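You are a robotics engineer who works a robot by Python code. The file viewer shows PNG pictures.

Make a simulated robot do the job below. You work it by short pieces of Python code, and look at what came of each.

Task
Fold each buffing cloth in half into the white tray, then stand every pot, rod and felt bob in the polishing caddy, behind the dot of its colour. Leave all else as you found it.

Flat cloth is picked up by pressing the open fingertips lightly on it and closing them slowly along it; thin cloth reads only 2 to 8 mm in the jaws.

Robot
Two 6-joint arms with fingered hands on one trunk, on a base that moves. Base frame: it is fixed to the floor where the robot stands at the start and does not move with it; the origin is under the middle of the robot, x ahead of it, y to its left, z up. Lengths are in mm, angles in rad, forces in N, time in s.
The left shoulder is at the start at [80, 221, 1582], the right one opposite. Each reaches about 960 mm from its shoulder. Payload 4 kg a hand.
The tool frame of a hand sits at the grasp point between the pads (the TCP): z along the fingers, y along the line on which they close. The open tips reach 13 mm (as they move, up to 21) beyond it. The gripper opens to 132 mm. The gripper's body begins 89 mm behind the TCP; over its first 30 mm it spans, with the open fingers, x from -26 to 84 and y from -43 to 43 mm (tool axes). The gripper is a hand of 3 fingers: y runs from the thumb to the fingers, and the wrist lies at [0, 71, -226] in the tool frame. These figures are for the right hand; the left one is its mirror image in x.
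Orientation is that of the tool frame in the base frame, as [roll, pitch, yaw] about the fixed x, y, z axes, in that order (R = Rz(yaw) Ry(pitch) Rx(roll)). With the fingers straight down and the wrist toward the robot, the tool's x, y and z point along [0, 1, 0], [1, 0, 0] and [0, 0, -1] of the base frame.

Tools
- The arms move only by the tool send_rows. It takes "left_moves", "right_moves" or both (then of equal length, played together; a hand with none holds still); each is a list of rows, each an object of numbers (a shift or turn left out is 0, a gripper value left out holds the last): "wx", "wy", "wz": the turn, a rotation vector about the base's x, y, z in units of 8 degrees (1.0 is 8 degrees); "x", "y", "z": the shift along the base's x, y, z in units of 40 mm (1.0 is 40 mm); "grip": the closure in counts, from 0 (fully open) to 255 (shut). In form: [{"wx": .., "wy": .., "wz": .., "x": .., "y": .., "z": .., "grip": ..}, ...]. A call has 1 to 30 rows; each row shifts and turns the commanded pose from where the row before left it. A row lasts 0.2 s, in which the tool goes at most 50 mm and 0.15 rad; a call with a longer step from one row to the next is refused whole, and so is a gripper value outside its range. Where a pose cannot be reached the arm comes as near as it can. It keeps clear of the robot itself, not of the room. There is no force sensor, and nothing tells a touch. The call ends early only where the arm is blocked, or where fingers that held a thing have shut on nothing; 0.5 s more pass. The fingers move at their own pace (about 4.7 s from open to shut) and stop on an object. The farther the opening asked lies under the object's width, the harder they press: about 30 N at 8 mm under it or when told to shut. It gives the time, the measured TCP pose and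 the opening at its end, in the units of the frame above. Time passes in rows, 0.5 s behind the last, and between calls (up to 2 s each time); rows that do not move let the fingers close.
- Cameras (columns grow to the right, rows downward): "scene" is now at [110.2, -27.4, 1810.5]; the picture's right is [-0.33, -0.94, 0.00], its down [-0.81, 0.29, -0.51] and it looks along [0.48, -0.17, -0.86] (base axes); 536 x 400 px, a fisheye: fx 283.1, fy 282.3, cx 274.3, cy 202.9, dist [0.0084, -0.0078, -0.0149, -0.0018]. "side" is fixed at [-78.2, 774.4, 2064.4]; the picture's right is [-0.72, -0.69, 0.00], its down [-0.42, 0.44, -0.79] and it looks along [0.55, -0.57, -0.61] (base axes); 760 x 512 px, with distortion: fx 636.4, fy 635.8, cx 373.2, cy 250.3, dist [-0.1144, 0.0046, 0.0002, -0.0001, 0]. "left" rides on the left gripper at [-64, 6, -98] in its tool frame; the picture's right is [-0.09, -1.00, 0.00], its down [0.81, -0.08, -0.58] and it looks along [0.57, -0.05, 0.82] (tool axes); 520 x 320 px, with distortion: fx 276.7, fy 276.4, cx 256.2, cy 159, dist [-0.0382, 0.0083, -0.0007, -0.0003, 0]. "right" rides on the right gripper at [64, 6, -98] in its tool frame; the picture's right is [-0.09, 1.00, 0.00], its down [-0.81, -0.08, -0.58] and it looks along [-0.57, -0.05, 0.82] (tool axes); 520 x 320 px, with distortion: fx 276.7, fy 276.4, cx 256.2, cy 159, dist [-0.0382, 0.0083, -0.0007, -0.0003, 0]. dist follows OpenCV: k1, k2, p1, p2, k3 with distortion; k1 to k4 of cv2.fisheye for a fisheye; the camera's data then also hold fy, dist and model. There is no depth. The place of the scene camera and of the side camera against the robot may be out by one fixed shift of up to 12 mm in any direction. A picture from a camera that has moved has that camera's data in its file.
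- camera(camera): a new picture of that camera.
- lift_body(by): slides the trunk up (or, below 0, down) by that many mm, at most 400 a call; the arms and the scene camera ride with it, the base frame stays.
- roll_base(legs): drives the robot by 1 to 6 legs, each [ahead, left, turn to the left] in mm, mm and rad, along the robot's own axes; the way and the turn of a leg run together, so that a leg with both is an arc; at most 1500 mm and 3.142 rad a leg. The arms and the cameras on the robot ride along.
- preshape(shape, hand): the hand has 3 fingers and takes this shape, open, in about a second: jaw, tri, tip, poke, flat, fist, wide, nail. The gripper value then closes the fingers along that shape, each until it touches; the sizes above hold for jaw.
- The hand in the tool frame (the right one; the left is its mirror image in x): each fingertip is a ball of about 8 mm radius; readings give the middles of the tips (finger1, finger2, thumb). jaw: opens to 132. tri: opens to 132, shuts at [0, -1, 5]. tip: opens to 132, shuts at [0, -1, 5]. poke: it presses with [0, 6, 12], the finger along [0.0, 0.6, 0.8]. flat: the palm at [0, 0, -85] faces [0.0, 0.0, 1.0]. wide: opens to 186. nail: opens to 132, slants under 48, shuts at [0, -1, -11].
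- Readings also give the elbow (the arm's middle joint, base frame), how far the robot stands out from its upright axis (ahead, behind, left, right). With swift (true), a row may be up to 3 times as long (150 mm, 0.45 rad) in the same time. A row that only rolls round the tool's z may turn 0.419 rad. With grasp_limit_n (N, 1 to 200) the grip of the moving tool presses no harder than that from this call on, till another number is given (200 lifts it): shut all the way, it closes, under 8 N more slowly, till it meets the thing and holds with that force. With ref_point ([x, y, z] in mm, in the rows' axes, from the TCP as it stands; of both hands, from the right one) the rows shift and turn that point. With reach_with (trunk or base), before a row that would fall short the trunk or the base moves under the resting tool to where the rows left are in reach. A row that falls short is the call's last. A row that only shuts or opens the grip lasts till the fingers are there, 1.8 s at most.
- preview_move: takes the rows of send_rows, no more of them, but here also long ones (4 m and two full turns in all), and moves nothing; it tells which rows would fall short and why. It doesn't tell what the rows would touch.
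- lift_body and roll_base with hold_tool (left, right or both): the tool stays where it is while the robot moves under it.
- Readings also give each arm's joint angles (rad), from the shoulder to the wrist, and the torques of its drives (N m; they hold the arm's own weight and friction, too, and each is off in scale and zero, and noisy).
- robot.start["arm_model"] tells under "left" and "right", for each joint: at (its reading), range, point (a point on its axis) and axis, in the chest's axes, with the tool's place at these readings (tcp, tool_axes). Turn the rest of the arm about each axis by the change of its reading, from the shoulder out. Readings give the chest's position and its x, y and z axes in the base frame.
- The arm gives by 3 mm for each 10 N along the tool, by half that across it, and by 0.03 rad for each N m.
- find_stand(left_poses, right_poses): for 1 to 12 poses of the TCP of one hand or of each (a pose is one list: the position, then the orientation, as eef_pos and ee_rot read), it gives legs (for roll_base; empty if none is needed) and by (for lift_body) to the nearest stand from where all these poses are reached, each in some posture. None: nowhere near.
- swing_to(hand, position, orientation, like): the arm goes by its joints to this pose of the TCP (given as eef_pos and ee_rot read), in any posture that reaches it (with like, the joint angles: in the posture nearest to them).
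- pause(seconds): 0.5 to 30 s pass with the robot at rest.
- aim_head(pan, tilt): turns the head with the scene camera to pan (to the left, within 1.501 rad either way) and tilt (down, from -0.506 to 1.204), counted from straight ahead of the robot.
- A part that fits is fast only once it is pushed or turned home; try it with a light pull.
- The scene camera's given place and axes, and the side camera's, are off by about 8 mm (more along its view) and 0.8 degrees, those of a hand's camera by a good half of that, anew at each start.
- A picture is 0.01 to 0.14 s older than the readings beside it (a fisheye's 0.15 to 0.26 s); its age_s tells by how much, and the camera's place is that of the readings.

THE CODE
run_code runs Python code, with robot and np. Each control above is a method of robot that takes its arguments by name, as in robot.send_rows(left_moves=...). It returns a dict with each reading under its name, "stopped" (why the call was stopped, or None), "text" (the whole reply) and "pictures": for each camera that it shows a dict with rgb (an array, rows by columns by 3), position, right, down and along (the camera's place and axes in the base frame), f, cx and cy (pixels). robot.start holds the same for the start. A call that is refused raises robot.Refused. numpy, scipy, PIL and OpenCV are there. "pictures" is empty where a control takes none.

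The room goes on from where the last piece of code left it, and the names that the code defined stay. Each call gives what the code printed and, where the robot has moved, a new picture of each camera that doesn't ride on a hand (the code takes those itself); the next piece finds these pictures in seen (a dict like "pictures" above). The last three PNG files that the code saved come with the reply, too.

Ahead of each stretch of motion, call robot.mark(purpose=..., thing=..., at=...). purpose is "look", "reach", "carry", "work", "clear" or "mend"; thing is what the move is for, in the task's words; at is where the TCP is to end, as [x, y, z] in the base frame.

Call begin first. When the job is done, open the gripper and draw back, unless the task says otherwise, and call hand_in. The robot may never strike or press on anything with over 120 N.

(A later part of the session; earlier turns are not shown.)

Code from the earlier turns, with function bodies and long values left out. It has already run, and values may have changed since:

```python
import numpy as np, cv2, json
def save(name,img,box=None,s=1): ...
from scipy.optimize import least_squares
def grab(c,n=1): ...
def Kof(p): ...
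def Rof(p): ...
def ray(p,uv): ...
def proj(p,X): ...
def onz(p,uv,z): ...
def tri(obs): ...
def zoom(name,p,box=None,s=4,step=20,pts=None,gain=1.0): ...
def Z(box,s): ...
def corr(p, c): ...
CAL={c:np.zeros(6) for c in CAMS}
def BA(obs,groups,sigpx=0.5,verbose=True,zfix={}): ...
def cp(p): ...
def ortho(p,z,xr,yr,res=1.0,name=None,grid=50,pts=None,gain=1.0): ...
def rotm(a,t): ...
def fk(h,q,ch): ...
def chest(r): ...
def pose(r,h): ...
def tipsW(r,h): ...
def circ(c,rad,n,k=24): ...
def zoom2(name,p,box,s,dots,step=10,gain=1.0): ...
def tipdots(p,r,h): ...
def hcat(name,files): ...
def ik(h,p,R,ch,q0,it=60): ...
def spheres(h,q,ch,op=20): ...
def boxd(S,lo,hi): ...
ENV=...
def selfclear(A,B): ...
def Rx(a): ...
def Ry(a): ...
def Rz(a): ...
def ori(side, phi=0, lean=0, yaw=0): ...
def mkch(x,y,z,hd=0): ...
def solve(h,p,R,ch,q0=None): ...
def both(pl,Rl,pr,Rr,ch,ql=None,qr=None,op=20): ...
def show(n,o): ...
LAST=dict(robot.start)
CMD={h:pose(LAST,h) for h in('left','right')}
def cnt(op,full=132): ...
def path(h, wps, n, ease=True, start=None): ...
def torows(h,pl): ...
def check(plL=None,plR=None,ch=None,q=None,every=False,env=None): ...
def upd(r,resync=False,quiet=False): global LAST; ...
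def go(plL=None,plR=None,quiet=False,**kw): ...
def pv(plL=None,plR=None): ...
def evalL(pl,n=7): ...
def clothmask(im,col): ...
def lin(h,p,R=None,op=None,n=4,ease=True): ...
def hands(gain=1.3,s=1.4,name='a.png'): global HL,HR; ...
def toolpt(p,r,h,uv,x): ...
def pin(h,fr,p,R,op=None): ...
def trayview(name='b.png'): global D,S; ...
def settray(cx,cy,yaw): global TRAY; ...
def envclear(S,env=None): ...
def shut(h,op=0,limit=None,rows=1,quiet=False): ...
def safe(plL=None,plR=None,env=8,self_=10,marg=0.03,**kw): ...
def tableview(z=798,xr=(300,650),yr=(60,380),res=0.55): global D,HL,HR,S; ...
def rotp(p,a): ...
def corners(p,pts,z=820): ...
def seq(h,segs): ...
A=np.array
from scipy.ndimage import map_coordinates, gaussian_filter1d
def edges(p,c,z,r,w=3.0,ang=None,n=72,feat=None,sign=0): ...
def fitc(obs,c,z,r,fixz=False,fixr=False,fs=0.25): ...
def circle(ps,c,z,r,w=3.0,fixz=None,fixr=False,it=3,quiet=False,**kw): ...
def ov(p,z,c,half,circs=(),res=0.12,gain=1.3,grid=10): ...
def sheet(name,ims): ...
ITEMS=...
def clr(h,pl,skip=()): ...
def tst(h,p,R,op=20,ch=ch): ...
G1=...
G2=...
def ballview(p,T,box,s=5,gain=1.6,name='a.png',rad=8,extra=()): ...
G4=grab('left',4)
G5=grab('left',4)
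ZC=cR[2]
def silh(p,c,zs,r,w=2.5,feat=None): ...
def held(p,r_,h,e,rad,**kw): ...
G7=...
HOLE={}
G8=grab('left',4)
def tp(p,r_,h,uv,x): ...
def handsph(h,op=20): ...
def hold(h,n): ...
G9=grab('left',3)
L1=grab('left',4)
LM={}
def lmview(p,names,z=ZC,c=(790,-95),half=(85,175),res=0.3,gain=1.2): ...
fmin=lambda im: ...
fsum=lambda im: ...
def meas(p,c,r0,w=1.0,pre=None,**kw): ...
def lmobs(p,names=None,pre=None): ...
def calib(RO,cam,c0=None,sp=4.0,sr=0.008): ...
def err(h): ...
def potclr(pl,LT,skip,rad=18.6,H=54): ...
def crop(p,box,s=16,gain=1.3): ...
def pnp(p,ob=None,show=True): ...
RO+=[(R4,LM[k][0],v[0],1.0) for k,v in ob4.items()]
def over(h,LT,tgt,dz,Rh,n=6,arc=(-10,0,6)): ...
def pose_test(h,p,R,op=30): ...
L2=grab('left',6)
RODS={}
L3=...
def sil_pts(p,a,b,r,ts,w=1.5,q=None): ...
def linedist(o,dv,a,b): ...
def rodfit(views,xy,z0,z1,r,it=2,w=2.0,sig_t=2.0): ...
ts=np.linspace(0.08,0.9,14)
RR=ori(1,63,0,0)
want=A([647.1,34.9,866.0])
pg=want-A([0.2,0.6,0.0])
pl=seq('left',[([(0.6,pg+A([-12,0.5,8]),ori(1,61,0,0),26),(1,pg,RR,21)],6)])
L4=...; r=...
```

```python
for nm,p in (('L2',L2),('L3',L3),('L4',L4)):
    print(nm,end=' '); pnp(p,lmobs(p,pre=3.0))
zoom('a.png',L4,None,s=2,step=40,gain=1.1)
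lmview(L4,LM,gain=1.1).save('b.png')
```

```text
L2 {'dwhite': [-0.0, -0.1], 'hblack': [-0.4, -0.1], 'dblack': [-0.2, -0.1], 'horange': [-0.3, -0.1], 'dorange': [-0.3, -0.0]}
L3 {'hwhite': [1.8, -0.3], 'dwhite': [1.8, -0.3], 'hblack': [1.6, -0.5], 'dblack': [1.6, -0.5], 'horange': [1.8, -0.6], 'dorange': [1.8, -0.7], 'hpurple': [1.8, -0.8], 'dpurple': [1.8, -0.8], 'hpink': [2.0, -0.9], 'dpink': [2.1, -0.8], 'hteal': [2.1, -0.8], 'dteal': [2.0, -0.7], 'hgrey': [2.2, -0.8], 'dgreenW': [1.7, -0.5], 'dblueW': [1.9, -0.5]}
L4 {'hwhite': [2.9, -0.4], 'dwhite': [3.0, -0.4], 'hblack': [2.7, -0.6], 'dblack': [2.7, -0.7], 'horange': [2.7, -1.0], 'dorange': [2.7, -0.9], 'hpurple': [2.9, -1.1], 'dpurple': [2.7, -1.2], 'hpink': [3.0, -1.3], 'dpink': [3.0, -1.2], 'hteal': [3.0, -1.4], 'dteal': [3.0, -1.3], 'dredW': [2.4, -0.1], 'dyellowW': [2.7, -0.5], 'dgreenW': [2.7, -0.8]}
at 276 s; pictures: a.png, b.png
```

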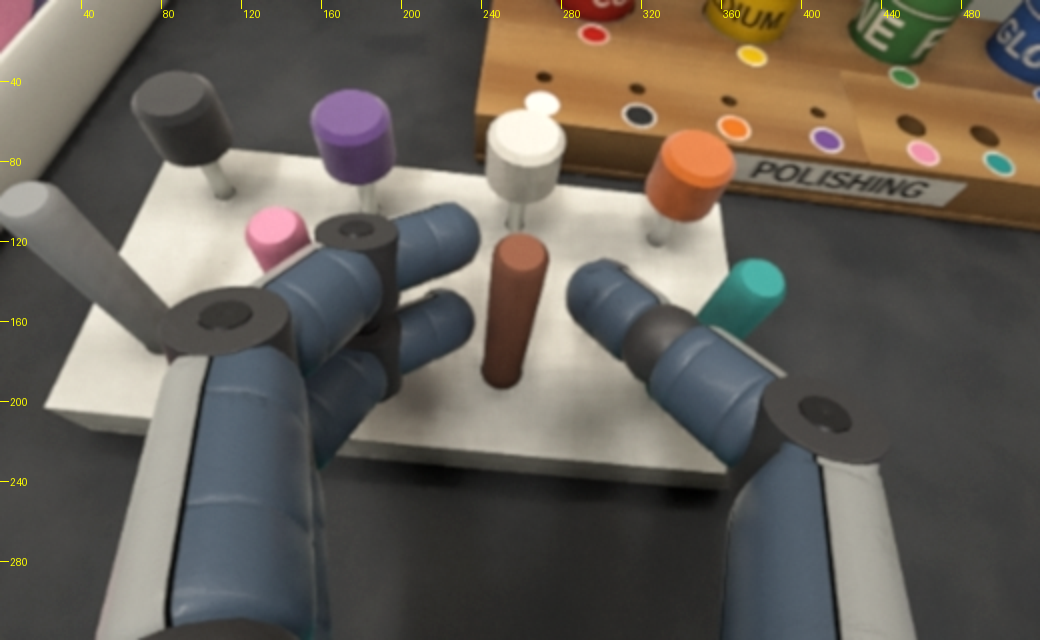

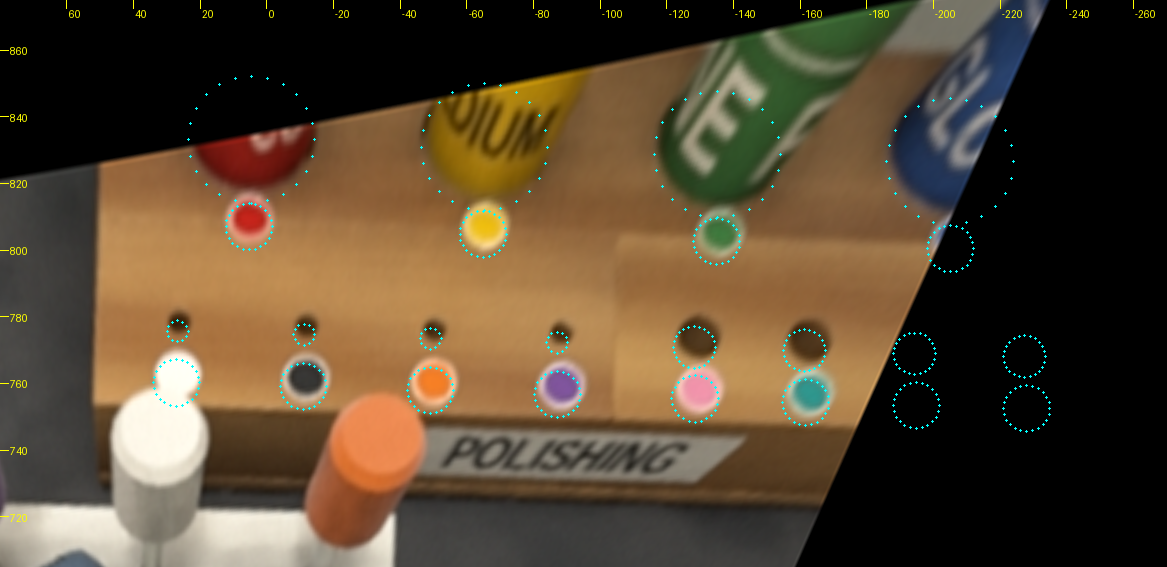

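```python
LO=[]
for nm,p in (('G1',G1),('G2',G2),('G4',G4),('G5',G5),('G7',G7),('G8',G8),('G9',G9),('L1',L1),('L2',L2),('L3',L3),('L4',L4)):
    ob=lmobs(p,pre=3.0 if nm[0]=='L' else None); LO.append((nm,p,{k:v[0] for k,v in ob.items()}))
def ba2(LO,cam,sp=4.0):
    n=len(LO)
    def f(x):
        c=x[:6]; T=x[6:9]; e=[]
        for i,(nm,p,ob) in enumerate(LO):
            dp=x[9+6*i:15+6*i]
            q=corr(p,c+np.r_[0,0,0,dp[3:]]); 
            X=A([LM[k][0] for k in ob])+T-dp[:3]
            e.append(((np.asarray(proj(q,X)).reshape(-1,2)-A(list(ob.values())))/0.15).ravel())
            e.append(dp[:3]/0.35); e.append(dp[3:]/0.0012)
        return np.r_[np.concatenate(e),c[:3]/sp,c[3:]/0.008,T/10]
    s_=least_squares(f,np.r_[CAL[cam],np.zeros(3+6*n)],x_scale='jac',loss='soft_l1')
    J=s_.jac; sd=np.sqrt(np.diag(np.linalg.inv(J.T@J))); x=s_.x
    print('cal',x[:3].round(2),np.degrees(x[3:6]).round(2),'sd',sd[:3].round(2),np.degrees(sd[3:6]).round(2),'map shift',x[6:9].round(2),sd[6:9].round(2),'rms',round(float(np.sqrt(np.mean(s_.fun**2))),2))
    for i,(nm,p,ob) in enumerate(LO): print('  ',nm,len(ob),x[9+6*i:12+6*i].round(2),np.degrees(x[12+6*i:15+6*i]).round(2))
    return x
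xL=ba2(LO,'left'); print(CAL['left'][:3].round(2),np.degrees(CAL['left'][3:]).round(2))
```

```text
cal [-1.38  1.34 -9.32] [ 0.3  -0.11  0.08] sd [3.29 0.98 1.29] [0.07 0.04 0.03] map shift [-1.82  0.07  4.15] [0.94 3.22 1.42] rms 0.88
   G1 5 [ 0.11 -0.36 -0.17] [ 0.07 -0.02  0.06]
   G2 4 [ 0.17 -0.23  0.1 ] [0.09 0.01 0.05]
   G4 9 [-0.14 -0.05  0.1 ] [ 0.05 -0.02  0.01]
   G5 11 [-0.06 -0.12 -0.04] [-0.05 -0.01 -0.02]
   G7 9 [-0.06 -0.01  0.01] [-0.04  0.06 -0.03]
   G8 9 [-0.01 -0.07  0.26] [-0.02  0.05 -0.07]
   G9 9 [ 0.03 -0.06  0.25] [-0.04  0.04 -0.03]
   L1 5 [-0.07  0.   -0.13] [-0.03 -0.02 -0.02]
   L2 5 [ 0.13  0.16 -0.1 ] [ 0.01 -0.06 -0.07]
   L3 15 [-0.05  0.63 -0.11] [-0.01 -0.02  0.06]
   L4 15 [-0.04  0.57 -0.09] [0.02 0.   0.06]
[-1.16 -1.   -5.11] [ 0.08 -0.21  0.05]
at 276 s; pictures: none, as the robot has not moved
```

```python
CAL_L0=CAL['left'].copy()
RAWL2=dict(P=A([590.7,190.4,924.9]))
# tool pose of a picture, from the camera's nominal mounting
Rc_t=np.c_[[-0.09,-1.0,0.0],[0.81,-0.08,-0.58],[0.57,-0.05,0.82]]
P4,R4_=pose(r,'left'); Rc4=np.c_[L4['right'],L4['down'],L4['along']]
MR=R4_.T@Rc4; Mt=R4_.T@(A(L4['position'])-P4); print(MR.round(3),Mt.round(2))
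def toolof(p):
    R=np.c_[p['right'],p['down'],p['along']]@MR.T; return A(p['position'])-R@Mt,R
P2,R2_=toolof(L2); T2=P2+A([[-12,74,5],[12,74,5],[0,-75,4]])@R2_.T
ims=[]
for c in (CAL_L0,xL[:6]):
    CAL['left']=c
    ims.append([ballview(L2,T2,(60,70,160,190),s=5,name=None),ballview(L2,T2,(360,100,460,220),s=5,name=None)])
CAL['left']=CAL_L0
sheet('a.png',ims[0]); sheet('b.png',ims[1])
```

```text
[[-0.092  0.815  0.572]
 [-0.996 -0.075 -0.053]
 [-0.    -0.575  0.818]] [-64.38   5.67 -98.39]
at 276 s; pictures: a.png, b.png
```

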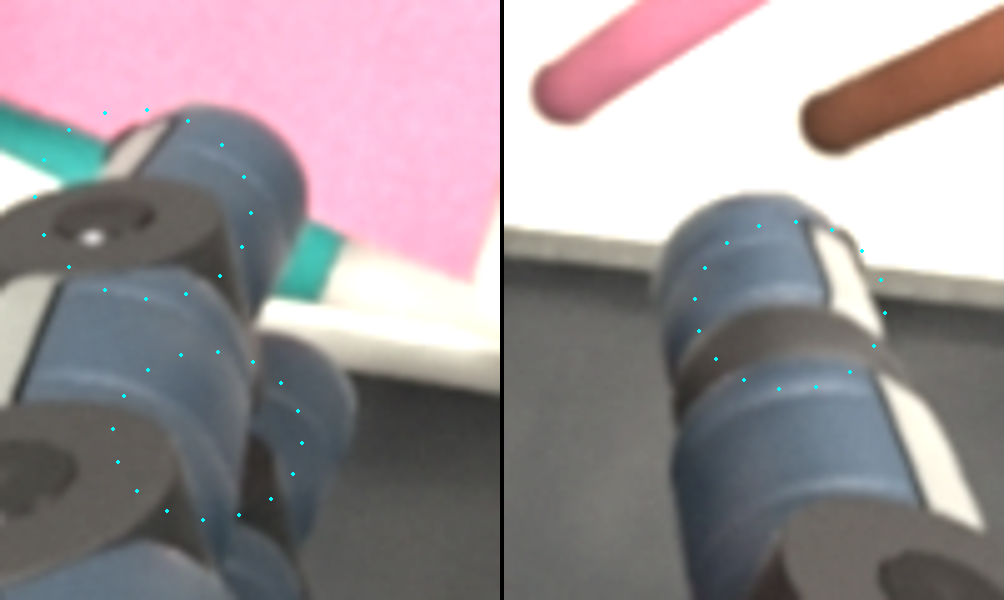

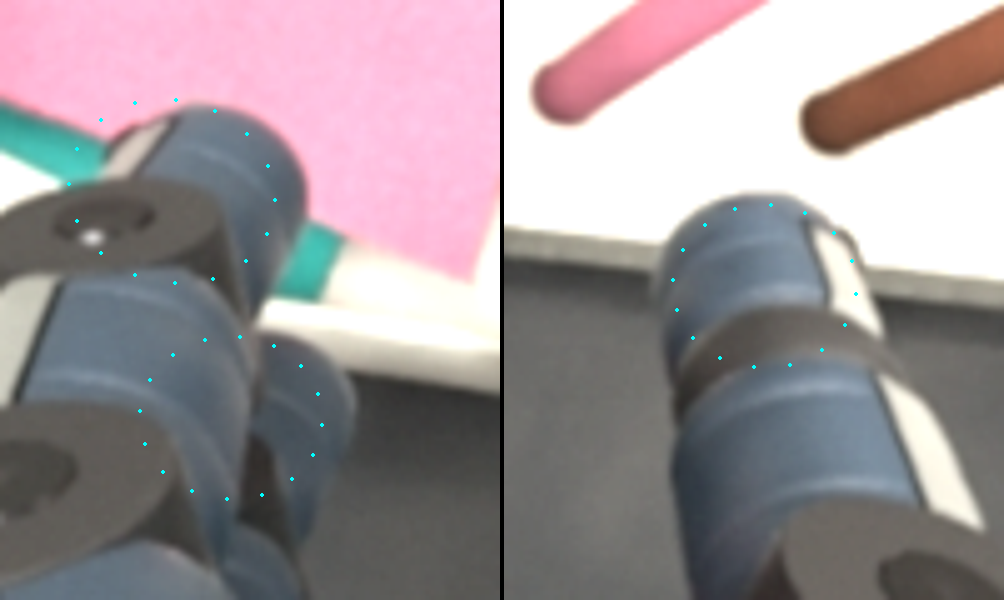

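```python
CAL['left']=xL[:6].copy(); T=xL[6:9].copy()
for k in LM: LM[k][0]=LM[k][0]+T
for k in HOLE: HOLE[k]=HOLE[k]+T
ZC+=T[2]
for k,v in ITEMS.items(): v[0]+=T[0]; v[3]+=T[2]
for k in ('caddy','rackb'): ENV[k]=([ENV[k][0][0]-2,ENV[k][0][1],790],[ENV[k][1][0]-2,ENV[k][1][1],ENV[k][1][2]+4])
ENV['tab']=([328,-338,770],[905,475,802])
RO=[(p,X+T,uv,w) for p,X,uv,w in RO]; CAL['right']=calib(RO,'right')
ZR=822.
for nm in ('brown','grey','pink'):
    print(nm,end=' '); RODS[nm]=rodfit([(L2,ts),(L3,ts if nm!='pink' else np.linspace(0.75,0.92,4)),(L4,ts if nm!='pink' else np.linspace(0.8,0.92,3))],ITEMS['r'+nm],ZR,882,5.8)
a,b,rr=RODS['brown']; P,R=pose(r,'left'); print('rod - TCP',(b-P).round(2))
print(tri([(cp(L2),(483,98.5)),(cp(L3),(262.3,99.6)),(cp(L4),(260.8,126.8))]))
print(tri([(cp(L2),(425.5,124)),(cp(L3),(254.5,146.3)),(cp(L4),(250.5,184.5))]))
ballview(L4,tipsW(r,'left'),(180,80,350,230),s=6,gain=1.2,extra=[A([b[0]+5.75*np.cos(t),b[1]+5.75*np.sin(t),z]) for t in np.linspace(0,6.28,16) for z in (822,863.5,882)])
```

```text
cal [-0.01  2.98 -3.52] [ 0.18  0.23 -0.09] sd [0.28 0.39 0.17] [0.12 0.07 0.04] rms px 0.21
brown axis [648.03  36.08 822.  ] [647.82  36.08 882.  ] d 11.5 e 0.04 86
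grey axis [650.96 135.75 822.  ] [650.74 135.74 882.  ] d 11.68 e 0.06 86
pink axis [649.59  85.64 822.  ] [649.37  85.8  882.  ] d 11.62 e 0.04 44
rod - TCP [ 0.22  1.18 16.5 ]
(array([647.7,  36. , 883.8]), [array([ 0.3, -0.6]), array([-0. ,  1.1]), array([-0.2, -0.5])])
(array([648. ,  36. , 823.1]), [array([0., 0.]), array([-0.1,  0.1]), array([ 0.1, -0.2])])
at 276 s; pictures: a.png
```

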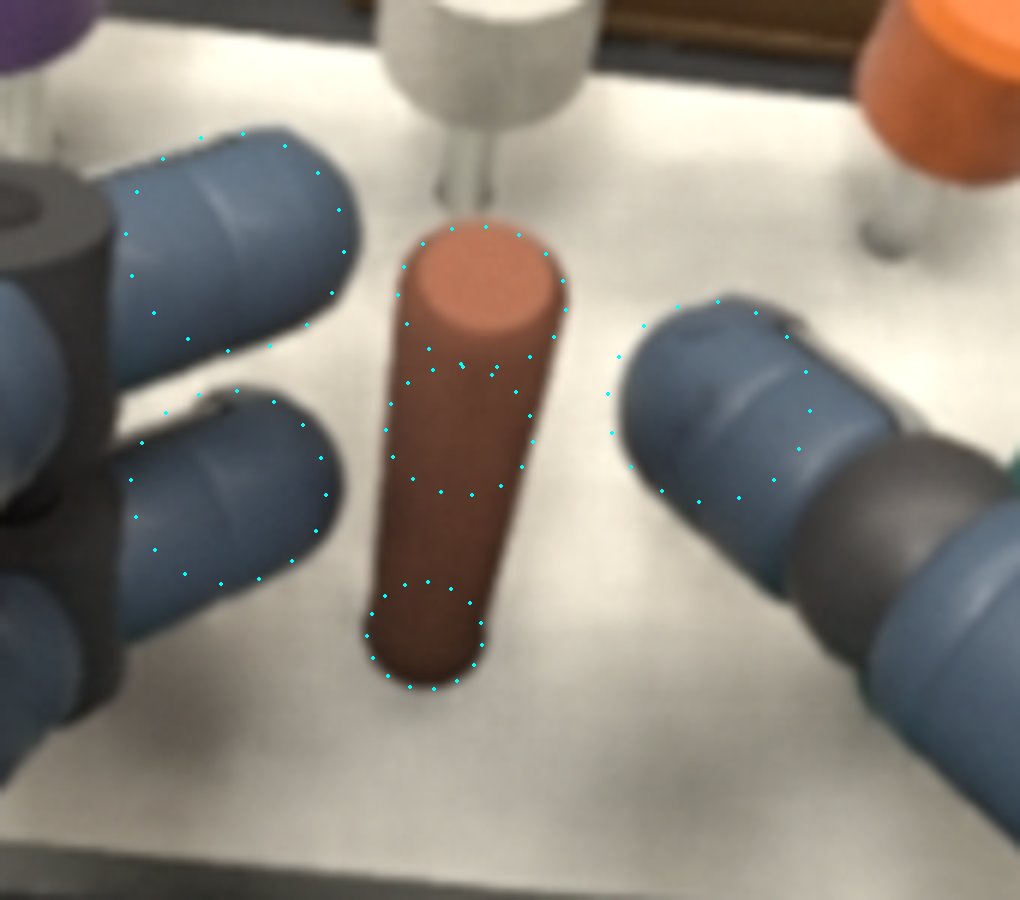

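```python
pg=CMD['left'][0]+A([-3.6,0.3,3.0])
pl=seq('left',[([(1,pg,RR,19)],2)])+[(pg,RR,13),(pg,RR,0)]
r=go(pl,None,grasp_limit_n=10)
L5=grab('left',6)
P,R=pose(r,'left')
ballview(L5,tipsW(r,'left'),(180,80,350,230),s=6,gain=1.2,extra=[A([b[0]+5.75*np.cos(t),b[1]+5.75*np.sin(t),z]) for t in np.linspace(0,6.28,16) for z in (822.5,882)])
```

```text
left [643.5  34.9 868.7] err [ 0.2  0.3 -0.3] [-0.2 -0.   0.2] open 10.0 [[-11.9, 11.0, 4.5], [12.4, 11.3, 5.6], [-0.3, -10.8, 4.4]]
right [ 558.8 -323.9  926. ] err [-1.2  1.1  1. ] [ 0.1 -0.1 -0. ] open 59.5 [[12.0, 37.6, 5.4], [-11.9, 37.2, 5.7], [0.4, -39.1, 4.0]]
t 278.3 stopped None chest [54.4, 32.1, 1328.6] base [52.1, 35.3, 0.002]
left noise 5.714051787702601
at 278 s; pictures: scene, side, a.png
```

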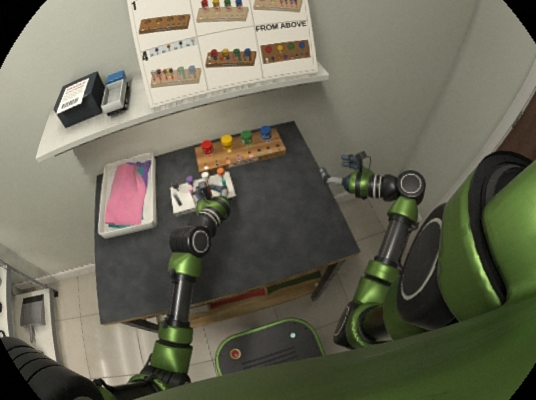

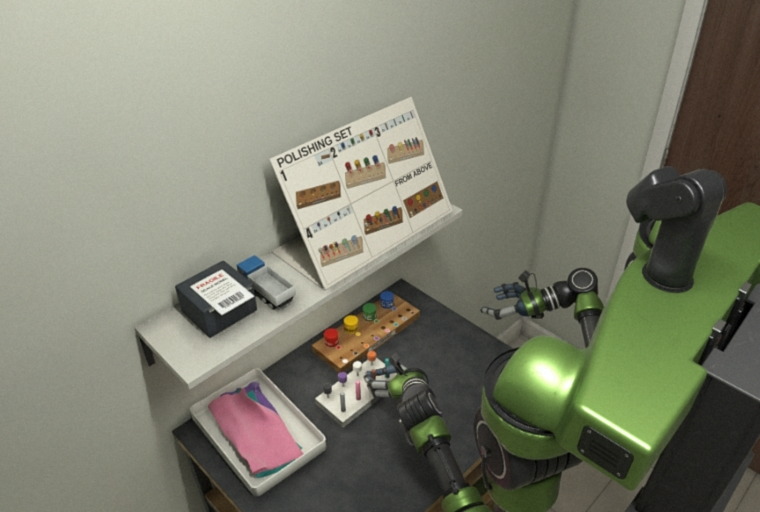

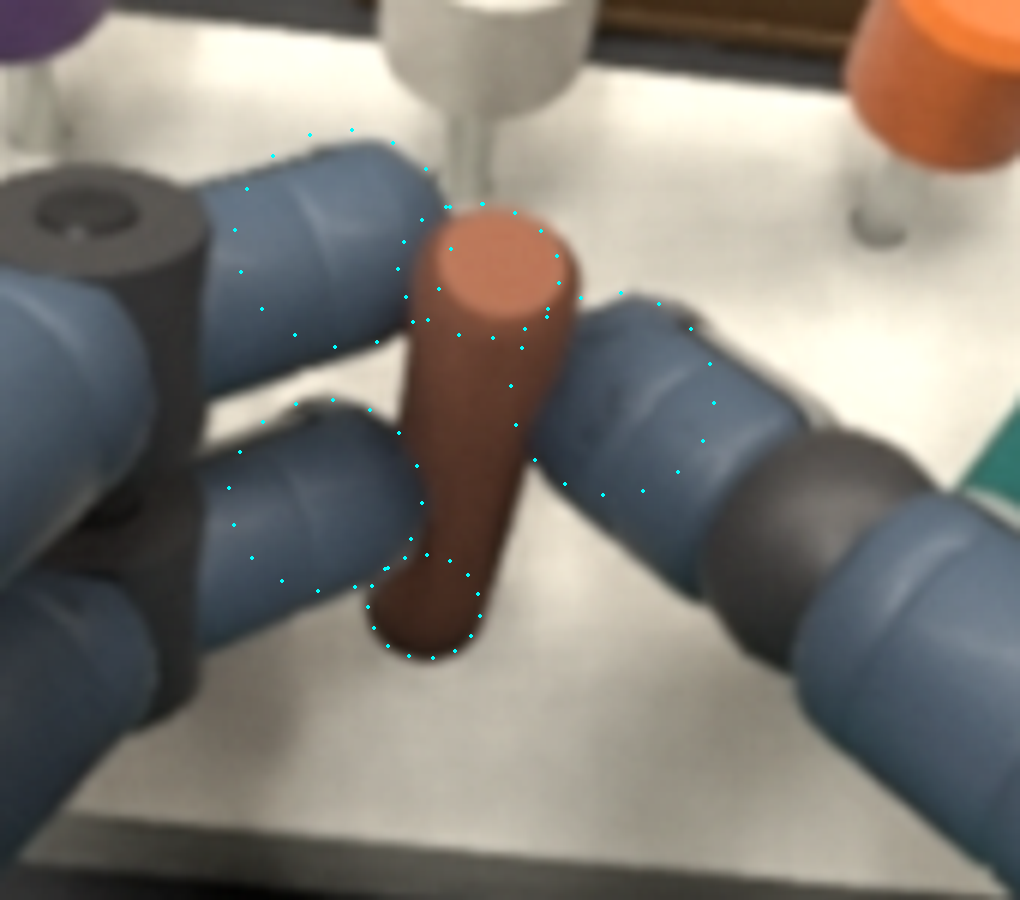

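```python
ch=chest(LAST)
for yw in (0,-10,-18,-25):
    for nm in ('brown','pink'):
        q,e,m,ev,S_=pose_test('left',HOLE[nm]+A([-4,0,70]),ori(1,63,0,yw)); print(yw,nm,q.round(2),e,m,ev)
RODL=78.0
TOPT=(A([647.6,35.0,883.8])-P)@R; BOTT=(A([648.0,36.3,883.8-RODL])-P)@R
def rodclr(pl,BOTT,TOPT,skip,rad=5.8):
    best=(1e9,)
    for i,(p,R,op) in enumerate(pl):
        for t in np.linspace(0,1,6):
            c=p+R@(BOTT+(TOPT-BOTT)*t)
            for k,(x,y,rr,zt) in ITEMS.items():
                if k in skip: continue
                dd=np.hypot(max(np.hypot(c[0]-x,c[1]-y)-rr-rad,0),max(c[2]-zt,0))
                if dd<best[0]: best=(round(float(dd),1),k,i)
        c=p+R@BOTT; lo,hi=ENV['caddy']; dxy=np.hypot(max(lo[0]-c[0],c[0]-hi[0],0),max(lo[1]-c[1],c[1]-hi[1],0))
        dd=np.hypot(max(dxy-rad,0),max(c[2]-hi[2],0))
        if dd<best[0]: best=(round(float(dd),1),'caddy',i)
    return best
def dense(h,pl,k=4):
    from scipy.spatial.transform import Rotation as Ro
    out=[]; p0,R0=CMD[h]
    for p,R,op in pl:
        w=Ro.from_matrix(R@R0.T).as_rotvec()
        for j in range(1,k+1): out.append((p0+(p-p0)*j/k,Ro.from_rotvec(w*j/k).as_matrix()@R0,op))
        p0,R0=p,R
    return out
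RH=ori(1,63,0,-18)
ph=HOLE['brown']+A([0,0,12])-RH@BOTT
pl=seq('left',[([(1,pg+A([0,0,26]),RR,0)],3),([(0.15,pg+A([8,-12,50]),RR,0),(0.35,A([668,-17,922]),ori(1,63,0,-4),0),(0.8,ph+A([-18,40,14]),ori(1,63,0,-16),0),(1,ph,RH,0)],14)])
dn=dense('left',pl); print(ph.round(1),clr('left',dn,['rbrown']),rodclr(dn,BOTT,TOPT,['rbrown']))
print(safe(pl,None))
```

```text
0 brown [-0.76  0.64  0.    0.89 -0.02 -0.32  1.91] 0.0 0.85 (48, 'caddy')
0 pink [-0.62  0.43  0.    1.24  0.28 -0.47  1.6 ] 0.0 1.21 (48, 'caddy')
-10 brown [-0.7   0.6   0.    0.97  0.56 -0.41  1.29] 0.0 0.93 (48, 'caddy')
-10 pink [-0.55  0.41  0.    1.27  0.66 -0.59  1.18] 0.0 1.24 (48, 'caddy')
-18 brown [-0.65  0.59  0.    0.98  0.83 -0.54  0.98] 0.0 0.95 (48, 'caddy')
-18 pink [-0.5   0.41  0.    1.26  0.87 -0.73  0.95] 0.0 1.23 (48, 'caddy')
-25 brown [-0.6   0.59  0.    0.97  0.99 -0.67  0.79] 0.0 0.94 (48, 'caddy')
-25 pink [-0.45  0.43  0.    1.23  0.99 -0.86  0.79] 0.0 1.15 (48, 'caddy')
[ 761.4 -227.5  902.4] (15.4, 'rteal', 'sph', 14, 'row', 4) (10.0, 'borange', 34)
{'eL': (33, 'rackb', 'row', 0), 'eR': (126, 'tab', 'row', 0), 'self': (89, 18, 12, 'row', 16), 'mL': (0.63, 'row', 4), 'mR': (0.23, 'row', 0), 'dq': (0.14, 11)} steps [(42, 0.041)]
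True
at 278 s; pictures: scene, side
```

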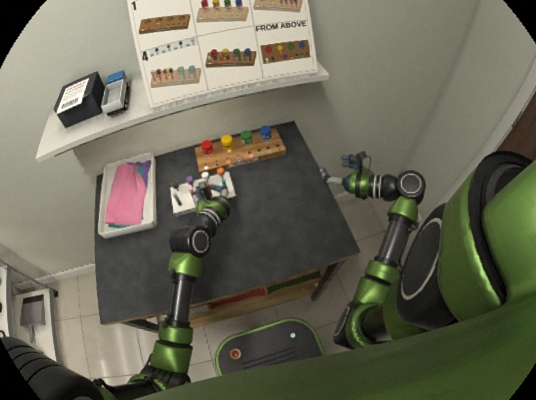

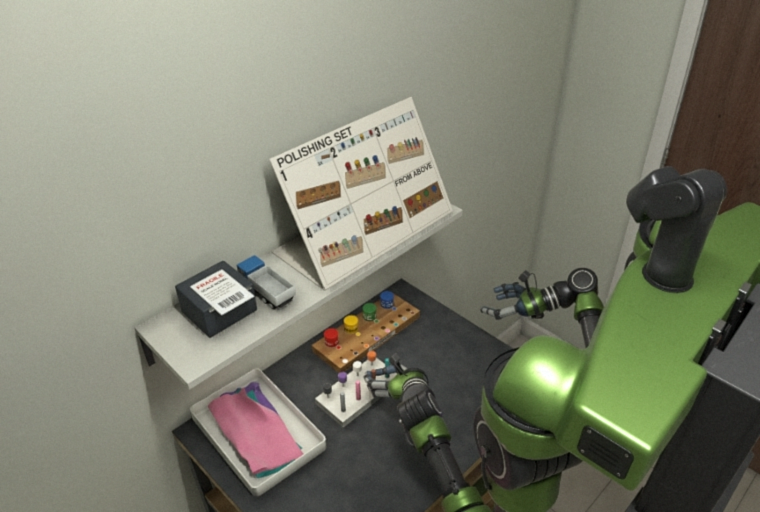

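```python
robot.mark(purpose="carry",thing="brown rod",at=[761,-227,875])
r=go(seq('left',[([(1,pg+A([0,0,27]),RR,0)],4)]),None)
L6=grab('left',6); P,R=pose(r,'left')
t_=P+R@TOPT; b_=P+R@BOTT
ring=lambda c,rad,n=16:[c+A([rad*np.cos(t),rad*np.sin(t),0]) for t in np.linspace(0,2*np.pi,n,endpoint=False)]
ballview(L6,[],(180,80,350,230),s=6,gain=1.2,extra=ring(t_,4.5)+ring(b_,4.5)+ring(A([648,36.1,822.8]),6.25))
```

```text
left [643.8  35.4 895.8] err [ 0.5  0.8 -0.2] [-0.2 -0.   0.2] open 9.8 [[-11.9, 11.0, 4.5], [12.4, 11.3, 5.6], [-0.6, -11.8, 3.0]]
right [ 558.9 -323.9  925.9] err [-1.1  1.1  0.9] [ 0.1 -0.1 -0. ] open 59.5 [[12.0, 37.6, 5.4], [-11.9, 37.2, 5.7], [0.4, -39.1, 4.0]]
t 279.7 stopped None chest [54.5, 32.0, 1328.6] base [52.1, 35.3, 0.002]
left noise 2.045612026510524
at 280 s; pictures: scene, side, a.png
```

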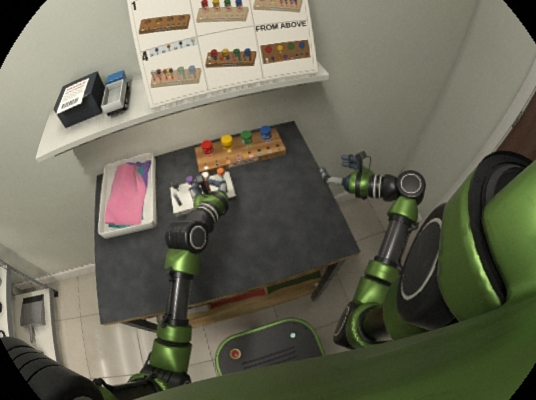

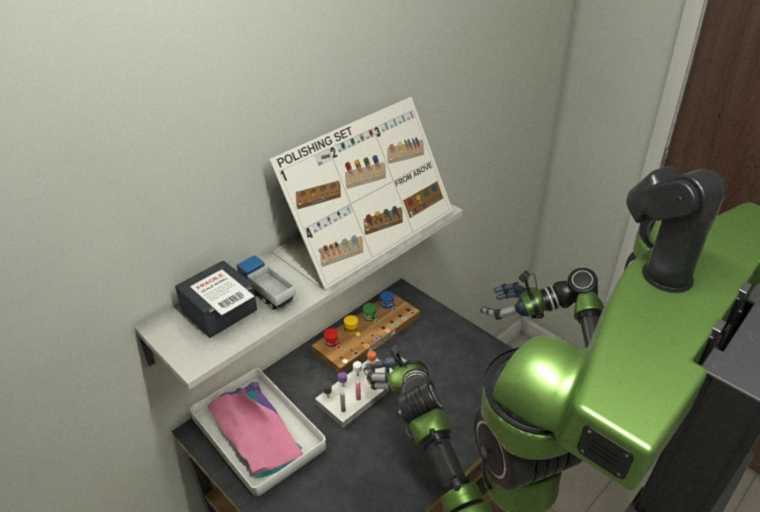

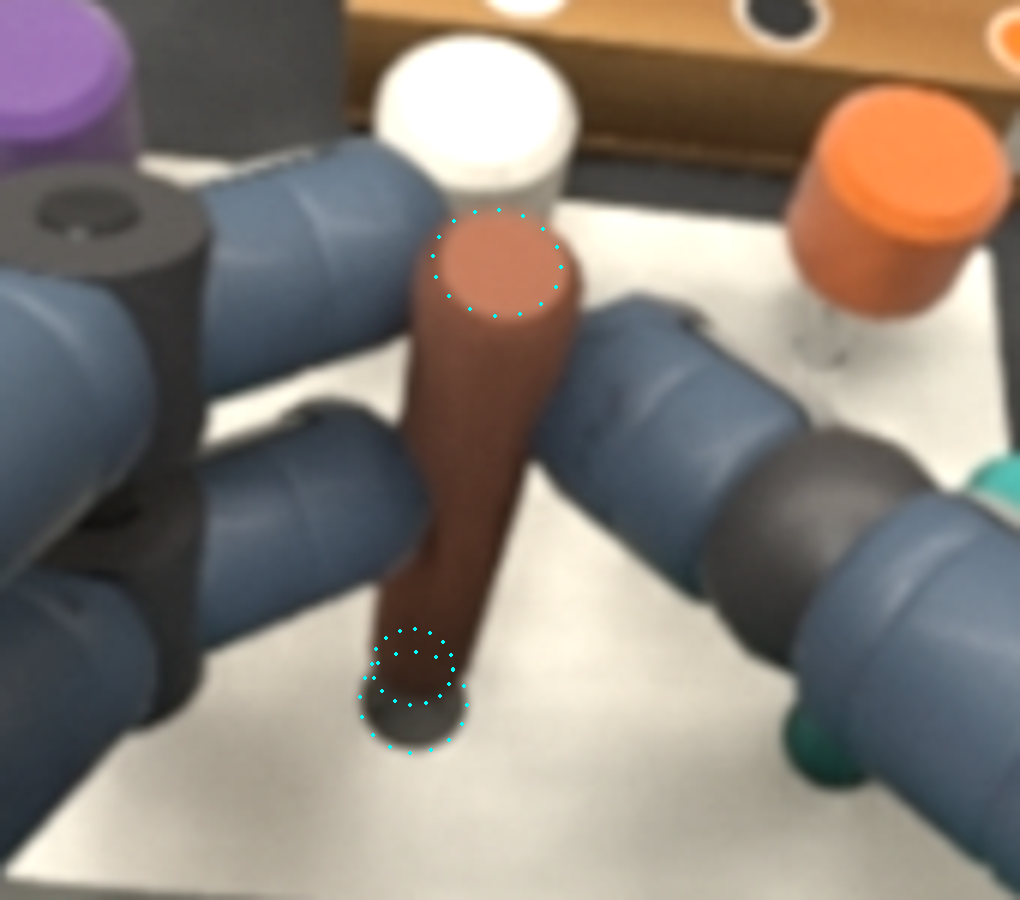

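```python
pl=seq('left',[([(0.13,pg+A([8,-12,50]),RR,0),(0.33,A([667,-17,922]),ori(1,63,0,-4),0),(0.8,ph+A([-18,40,14]),ori(1,63,0,-16),0),(1,ph,RH,0)],14)])
dn=dense('left',pl); print(clr('left',dn,['rbrown']),rodclr(dn,BOTT,TOPT,['rbrown']))
if safe(pl,None):
    r=go(pl,None)
    L7=grab('left',6); RS=grab('right',8); P,R=pose(r,'left')
    ob,res=pnp(L7); ob2,res2=pnp(RS)
    t_=P+R@TOPT; b_=P+R@BOTT; print(t_.round(2),b_.round(2))
    ballview(L7,[],(180,80,350,230),s=6,gain=1.3,extra=ring(t_,4.5)+ring(b_,4.5)+ring(HOLE['brown'],6.25))
    ballview(RS,[],(160,0,240,56),s=14,gain=1.2,extra=ring(b_,4.5)+ring(HOLE['brown'],6.25)+ring(HOLE['grey'],6.25),name='b.png')
```

```text
(20.5, 'rteal', 'sph', 0, 'row', 19) (10.9, 'borange', 21)
{'eL': (53, 'caddy', 'row', 13), 'eR': (126, 'tab', 'row', 0), 'self': (89, 18, 12, 'row', 13), 'mL': (0.63, 'row', 1), 'mR': (0.23, 'row', 0), 'dq': (0.13, 8)} steps [(41, 0.04)]
left [ 762.4 -227.9  901.9] err [ 1.  -0.4 -0.5] [0.1 0.1 0.3] open 9.8 [[-11.9, 11.0, 4.5], [12.4, 11.3, 5.6], [-0.6, -11.8, 3.0]]
right [ 558.9 -324.3  925.8] err [-1.1  0.7  0.8] [ 0.2 -0.1  0. ] open 59.5 [[12.0, 37.6, 5.4], [-11.9, 37.2, 5.7], [0.4, -39.1, 4.0]]
t 283.1 stopped None chest [55.4, 31.0, 1328.6] base [52.1, 35.3, 0.002]
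left noise 2.044269880101915
right noise 3.743885453339124
{'hpurple': [0.2, -0.5], 'dpurple': [0.3, -0.7], 'dgrey': [0.4, -0.2], 'dbrown': [0.4, -0.2]}
{'hwhite': [-0.3, 0.1], 'hblack': [0.0, 0.3], 'hpink': [0.7, 0.0], 'dpink': [0.6, -0.5], 'hteal': [0.6, -0.1], 'hgrey': [0.8, -0.1], 'dgrey': [0.4, -0.3], 'hbrown': [0.9, -0.1], 'dbrown': [0.9, -0.5]}
[ 766.34 -229.15  916.99] [ 767.09 -227.61  839.  ]
at 283 s; pictures: scene, side, a.png, b.png
```

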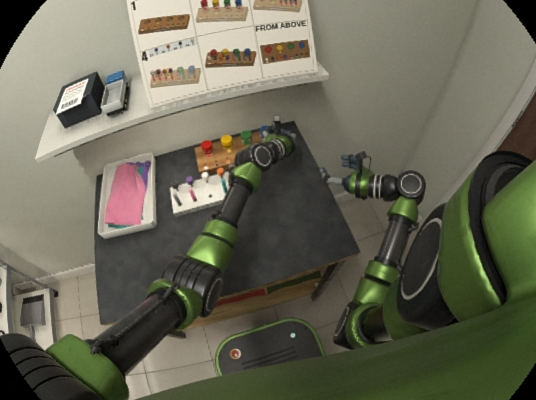

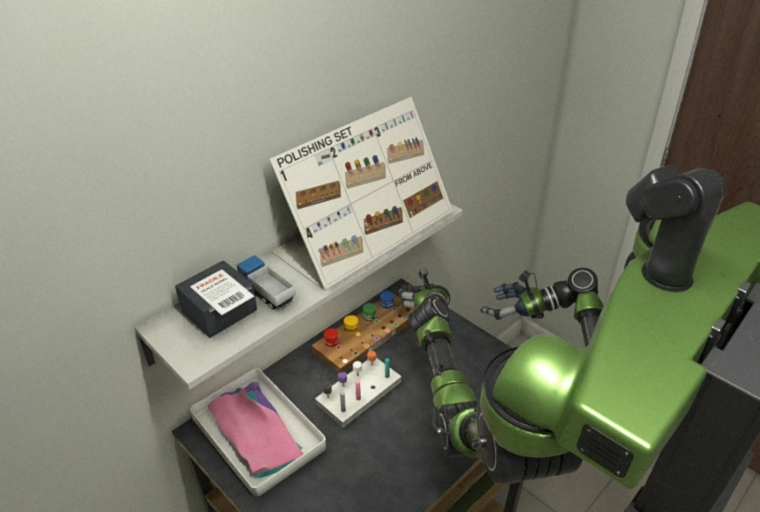

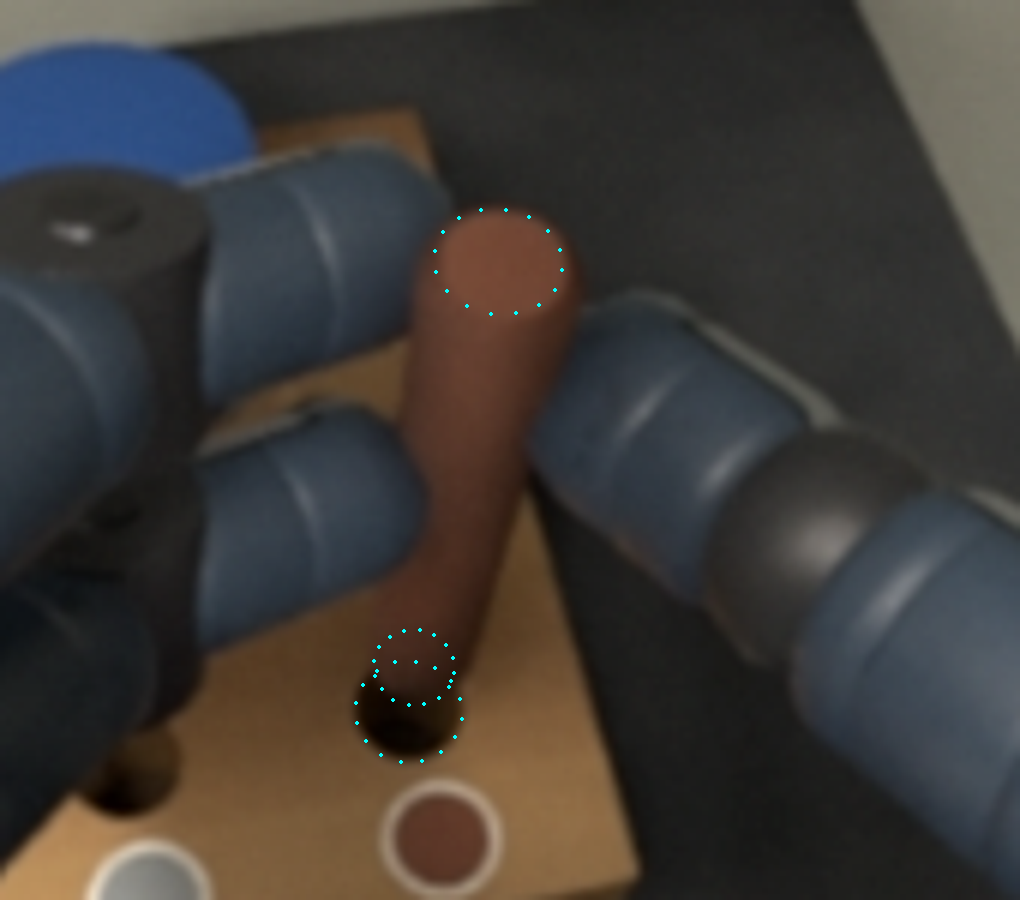

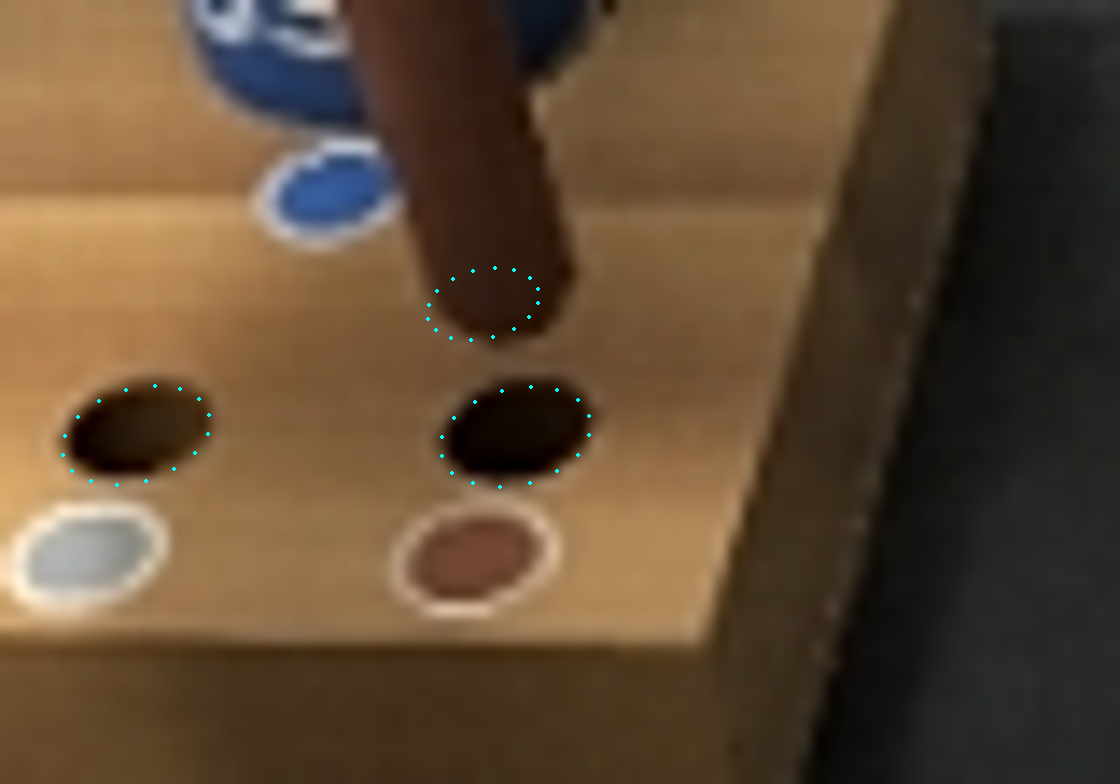

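```python
def cp(p):
    adj=p.get('adj')
    if adj is None: return corr(p,CAL[p['name']])
    q=corr(p,CAL[p['name']]+np.r_[0,0,0,adj[3:]]); q['position']=A(q['position'],float)+adj[:3]; return q
def reg(p,pre=2.0,sp=0.7,sr=0.002,quiet=False):
    p.pop('adj',None); ob=lmobs(p,pre=pre)
    if not ob: print('no marks'); return None
    X=A([LM[k][0] for k in ob]); U=A([v[0] for v in ob.values()])
    def f(x):
        t=dict(p); t['adj']=x
        return np.r_[((np.asarray(proj(cp(t),X)).reshape(-1,2)-U)/0.2).ravel(),x[:3]/sp,x[3:]/sr]
    s_=least_squares(f,np.zeros(6),x_scale=[1,1,1,.003,.003,.003],loss='soft_l1'); p['adj']=s_.x
    if not quiet: print('reg',p['name'],list(ob),s_.x[:3].round(2),np.degrees(s_.x[3:]).round(2),'rms px',round(float(np.sqrt(np.mean(s_.fun[:-6]**2))*0.2),2))
    return s_.x
def axisfit(views,a,b,r,w=1.6,it=2,prior=1.0):
    """a: bottom, b: top (their heights are kept)"""
    a=a.copy(); b=b.copy(); a0=a.copy(); b0=b.copy()
    for k in range(it):
        ob=[]
        for p,ts in views:
            uv=sil_pts(p,a,b,r,ts,w if k==0 else 1.1)
            if len(uv): ob.append((A(cp(p)['position'],float),np.asarray(ray(cp(p),uv)).reshape(-1,3)))
        def f(x):
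            aa=A([x[0],x[1],a[2]]); bb=A([x[2],x[3],b[2]])
            return np.r_[np.concatenate([linedist(o,dv,aa,bb)-x[4+j] for j,(o,dv) in enumerate(ob)]),0.12*(x[2:4]-b0[:2])/prior,0.12*(x[:2]-a0[:2])/3]
        s_=least_squares(f,[a[0],a[1],b[0],b[1]]+[r]*len(ob),loss='cauchy',f_scale=0.2); x=s_.x
        a=A([x[0],x[1],a[2]]); b=A([x[2],x[3],b[2]])
    print('bottom',a.round(2),'top',b.round(2),'d',(2*x[4:]).round(2),'e',round(float(np.median(np.abs(s_.fun))),2),[len(o[1]) for o in ob])
    return a,b
reg(L7); reg(RS)
tsL=np.r_[np.linspace(0.1,0.28,8),np.linspace(0.62,0.95,8)]; tsR=np.linspace(0.07,0.42,12)
a,b=axisfit([(L7,tsL),(RS,tsR)],b_,t_,5.75)
print('hole',HOLE['brown'].round(2),'bottom - hole',(a-HOLE['brown']).round(2))
def arcz(p,a,b,r0,zs):
    """profile along the axis direction through the near rim of the end face"""
    q=cp(p); o=A(q['position']); dv=(o-a)*[1,1,0]; dv/=np.linalg.norm(dv); ax=(b-a)/np.linalg.norm(b-a)
    uv=np.asarray(proj(q,a+dv*r0+zs[:,None]*ax)).reshape(-1,2); im=np.asarray(p['rgb'],float)
    pr=np.stack([map_coordinates(im[...,k],[uv[:,1],uv[:,0]],order=1) for k in range(3)],1)
    g=np.linalg.norm(gaussian_filter1d(pr,6,axis=0,order=1,mode='nearest'),axis=1); return zs[g.argmax()]
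zs=np.arange(-3,3,0.05); print('end offset',arcz(RS,a,b,4.5,zs),arcz(L7,a,b,4.5,np.arange(-5,5,0.1)))
ballview(L7,[],(220,150,290,230),s=11,gain=1.8,extra=ring(a,4.5)+ring(HOLE['brown'],6.25))
ballview(RS,[],(160,0,240,56),s=14,gain=1.2,extra=ring(a,4.5)+ring(a+(b-a)*0.04,5.75)+ring(HOLE['brown'],6.25)+ring(HOLE['grey'],6.25),name='b.png')
```

```text
reg left ['hpurple', 'dpurple', 'dgrey', 'dbrown'] [-0.4   0.13  0.48] [-0.04 -0.02  0.04] rms px 0.1
reg right ['hwhite', 'hblack', 'hpink', 'dpink', 'hteal', 'hgrey', 'dgrey', 'hbrown', 'dbrown'] [-0.01  1.05 -0.43] [-0.05  0.02  0.15] rms px 0.13
bottom [ 768.29 -228.72  839.  ] top [ 766.58 -229.76  916.99] d [11.91 11.81] e 0.11 [32, 14]
hole [ 766.13 -227.33  827.54] bottom - hole [ 2.16 -1.39 11.46]
end offset -1.5500000000000052 -2.1000000000000103
at 283 s; pictures: a.png, b.png
```

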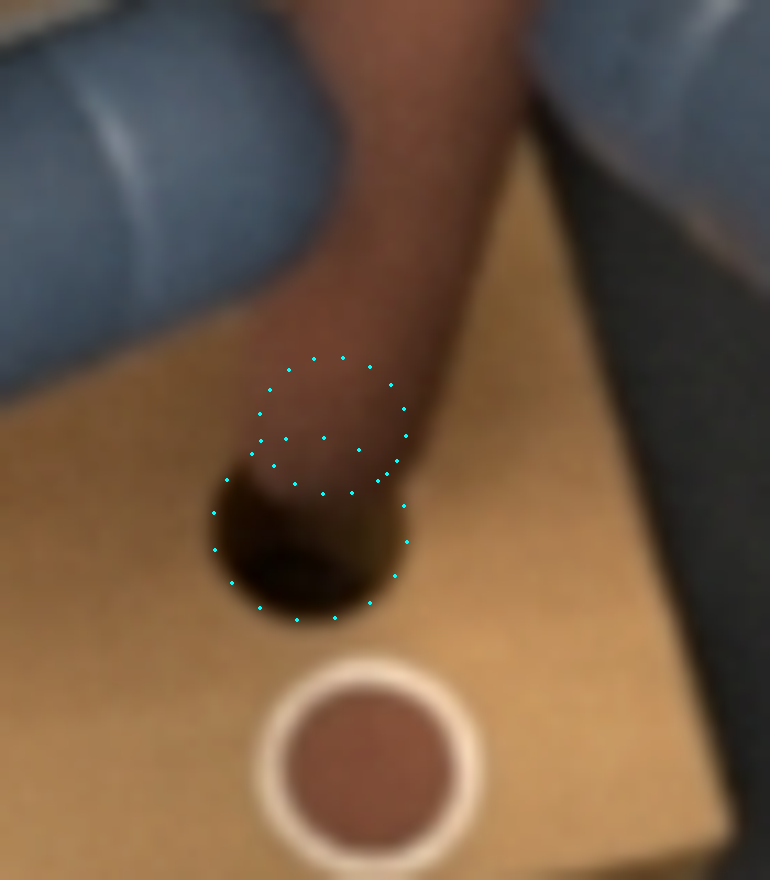

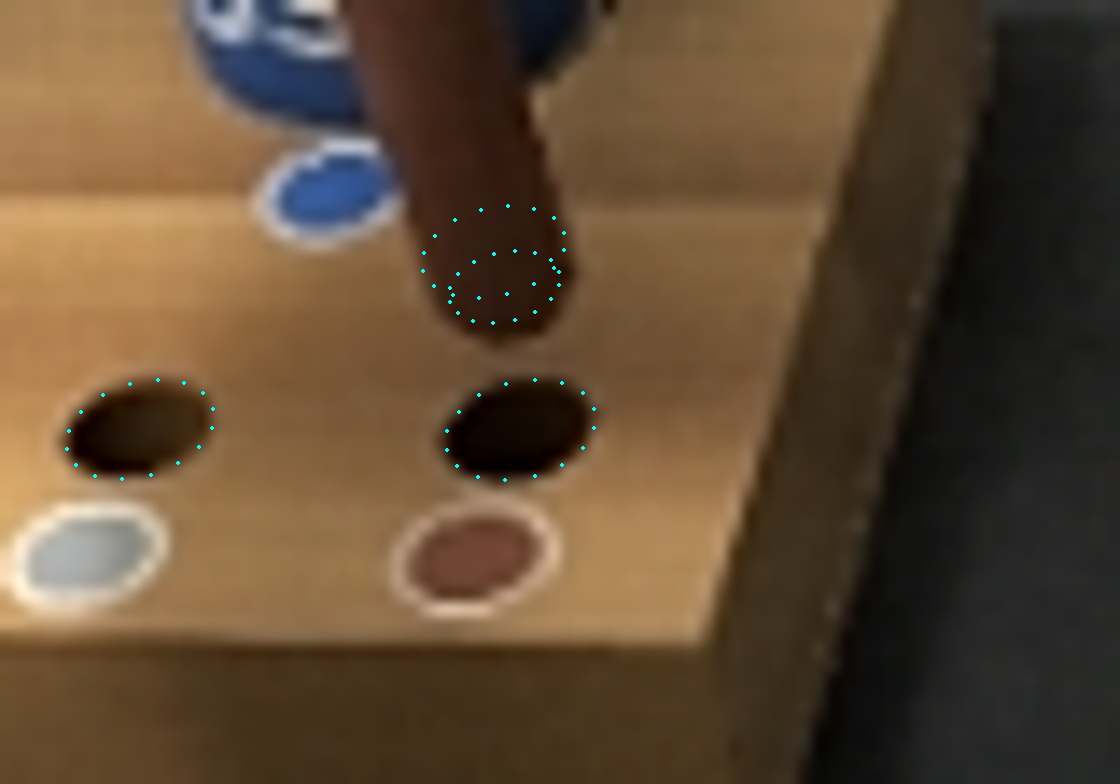

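```python
L7b=dict(L7); L7b['rgb']=L6['rgb']
RODL=80.0
b_=t_+(b_-t_)*80/78
a,b=axisfit([(L7b,tsL),(RS,tsR)],b_,t_,5.75)
print('bottom - hole',(a-HOLE['brown']).round(2),'end offset',arcz(RS,a,b,4.5,zs),arcz(L7,a,b,4.5,np.arange(-5,5,0.1)),arcz(L7b,a,b,4.5,np.arange(-5,5,0.1)))
tc,tr=circle(L7b,b,b[2],4.5,w=0.9,it=2)
ballview(L7b,[],(220,100,290,230),s=8,gain=1.3,extra=ring(a,4.5)+ring(b,4.5)+ring(a+(b-a)*0.04,5.75))
ballview(RS,[],(160,0,240,56),s=14,gain=1.2,extra=ring(a,4.5)+ring(a+(b-a)*0.04,5.75)+ring(a+(b-a)*0.25,5.75)+ring(HOLE['brown'],6.25),name='b.png')
```

```text
bottom [ 768.58 -228.78  837.  ] top [ 765.44 -229.18  916.99] d [11.49 11.86] e 0.06 [32, 15]
bottom - hole [ 2.46 -1.45  9.46] end offset 0.24999999999998845 -0.9000000000000146 -1.5000000000000124
circle [ 765.78 -229.63  916.99] d 9.45 e 0.09 0.9 72
at 283 s; pictures: a.png, b.png
```

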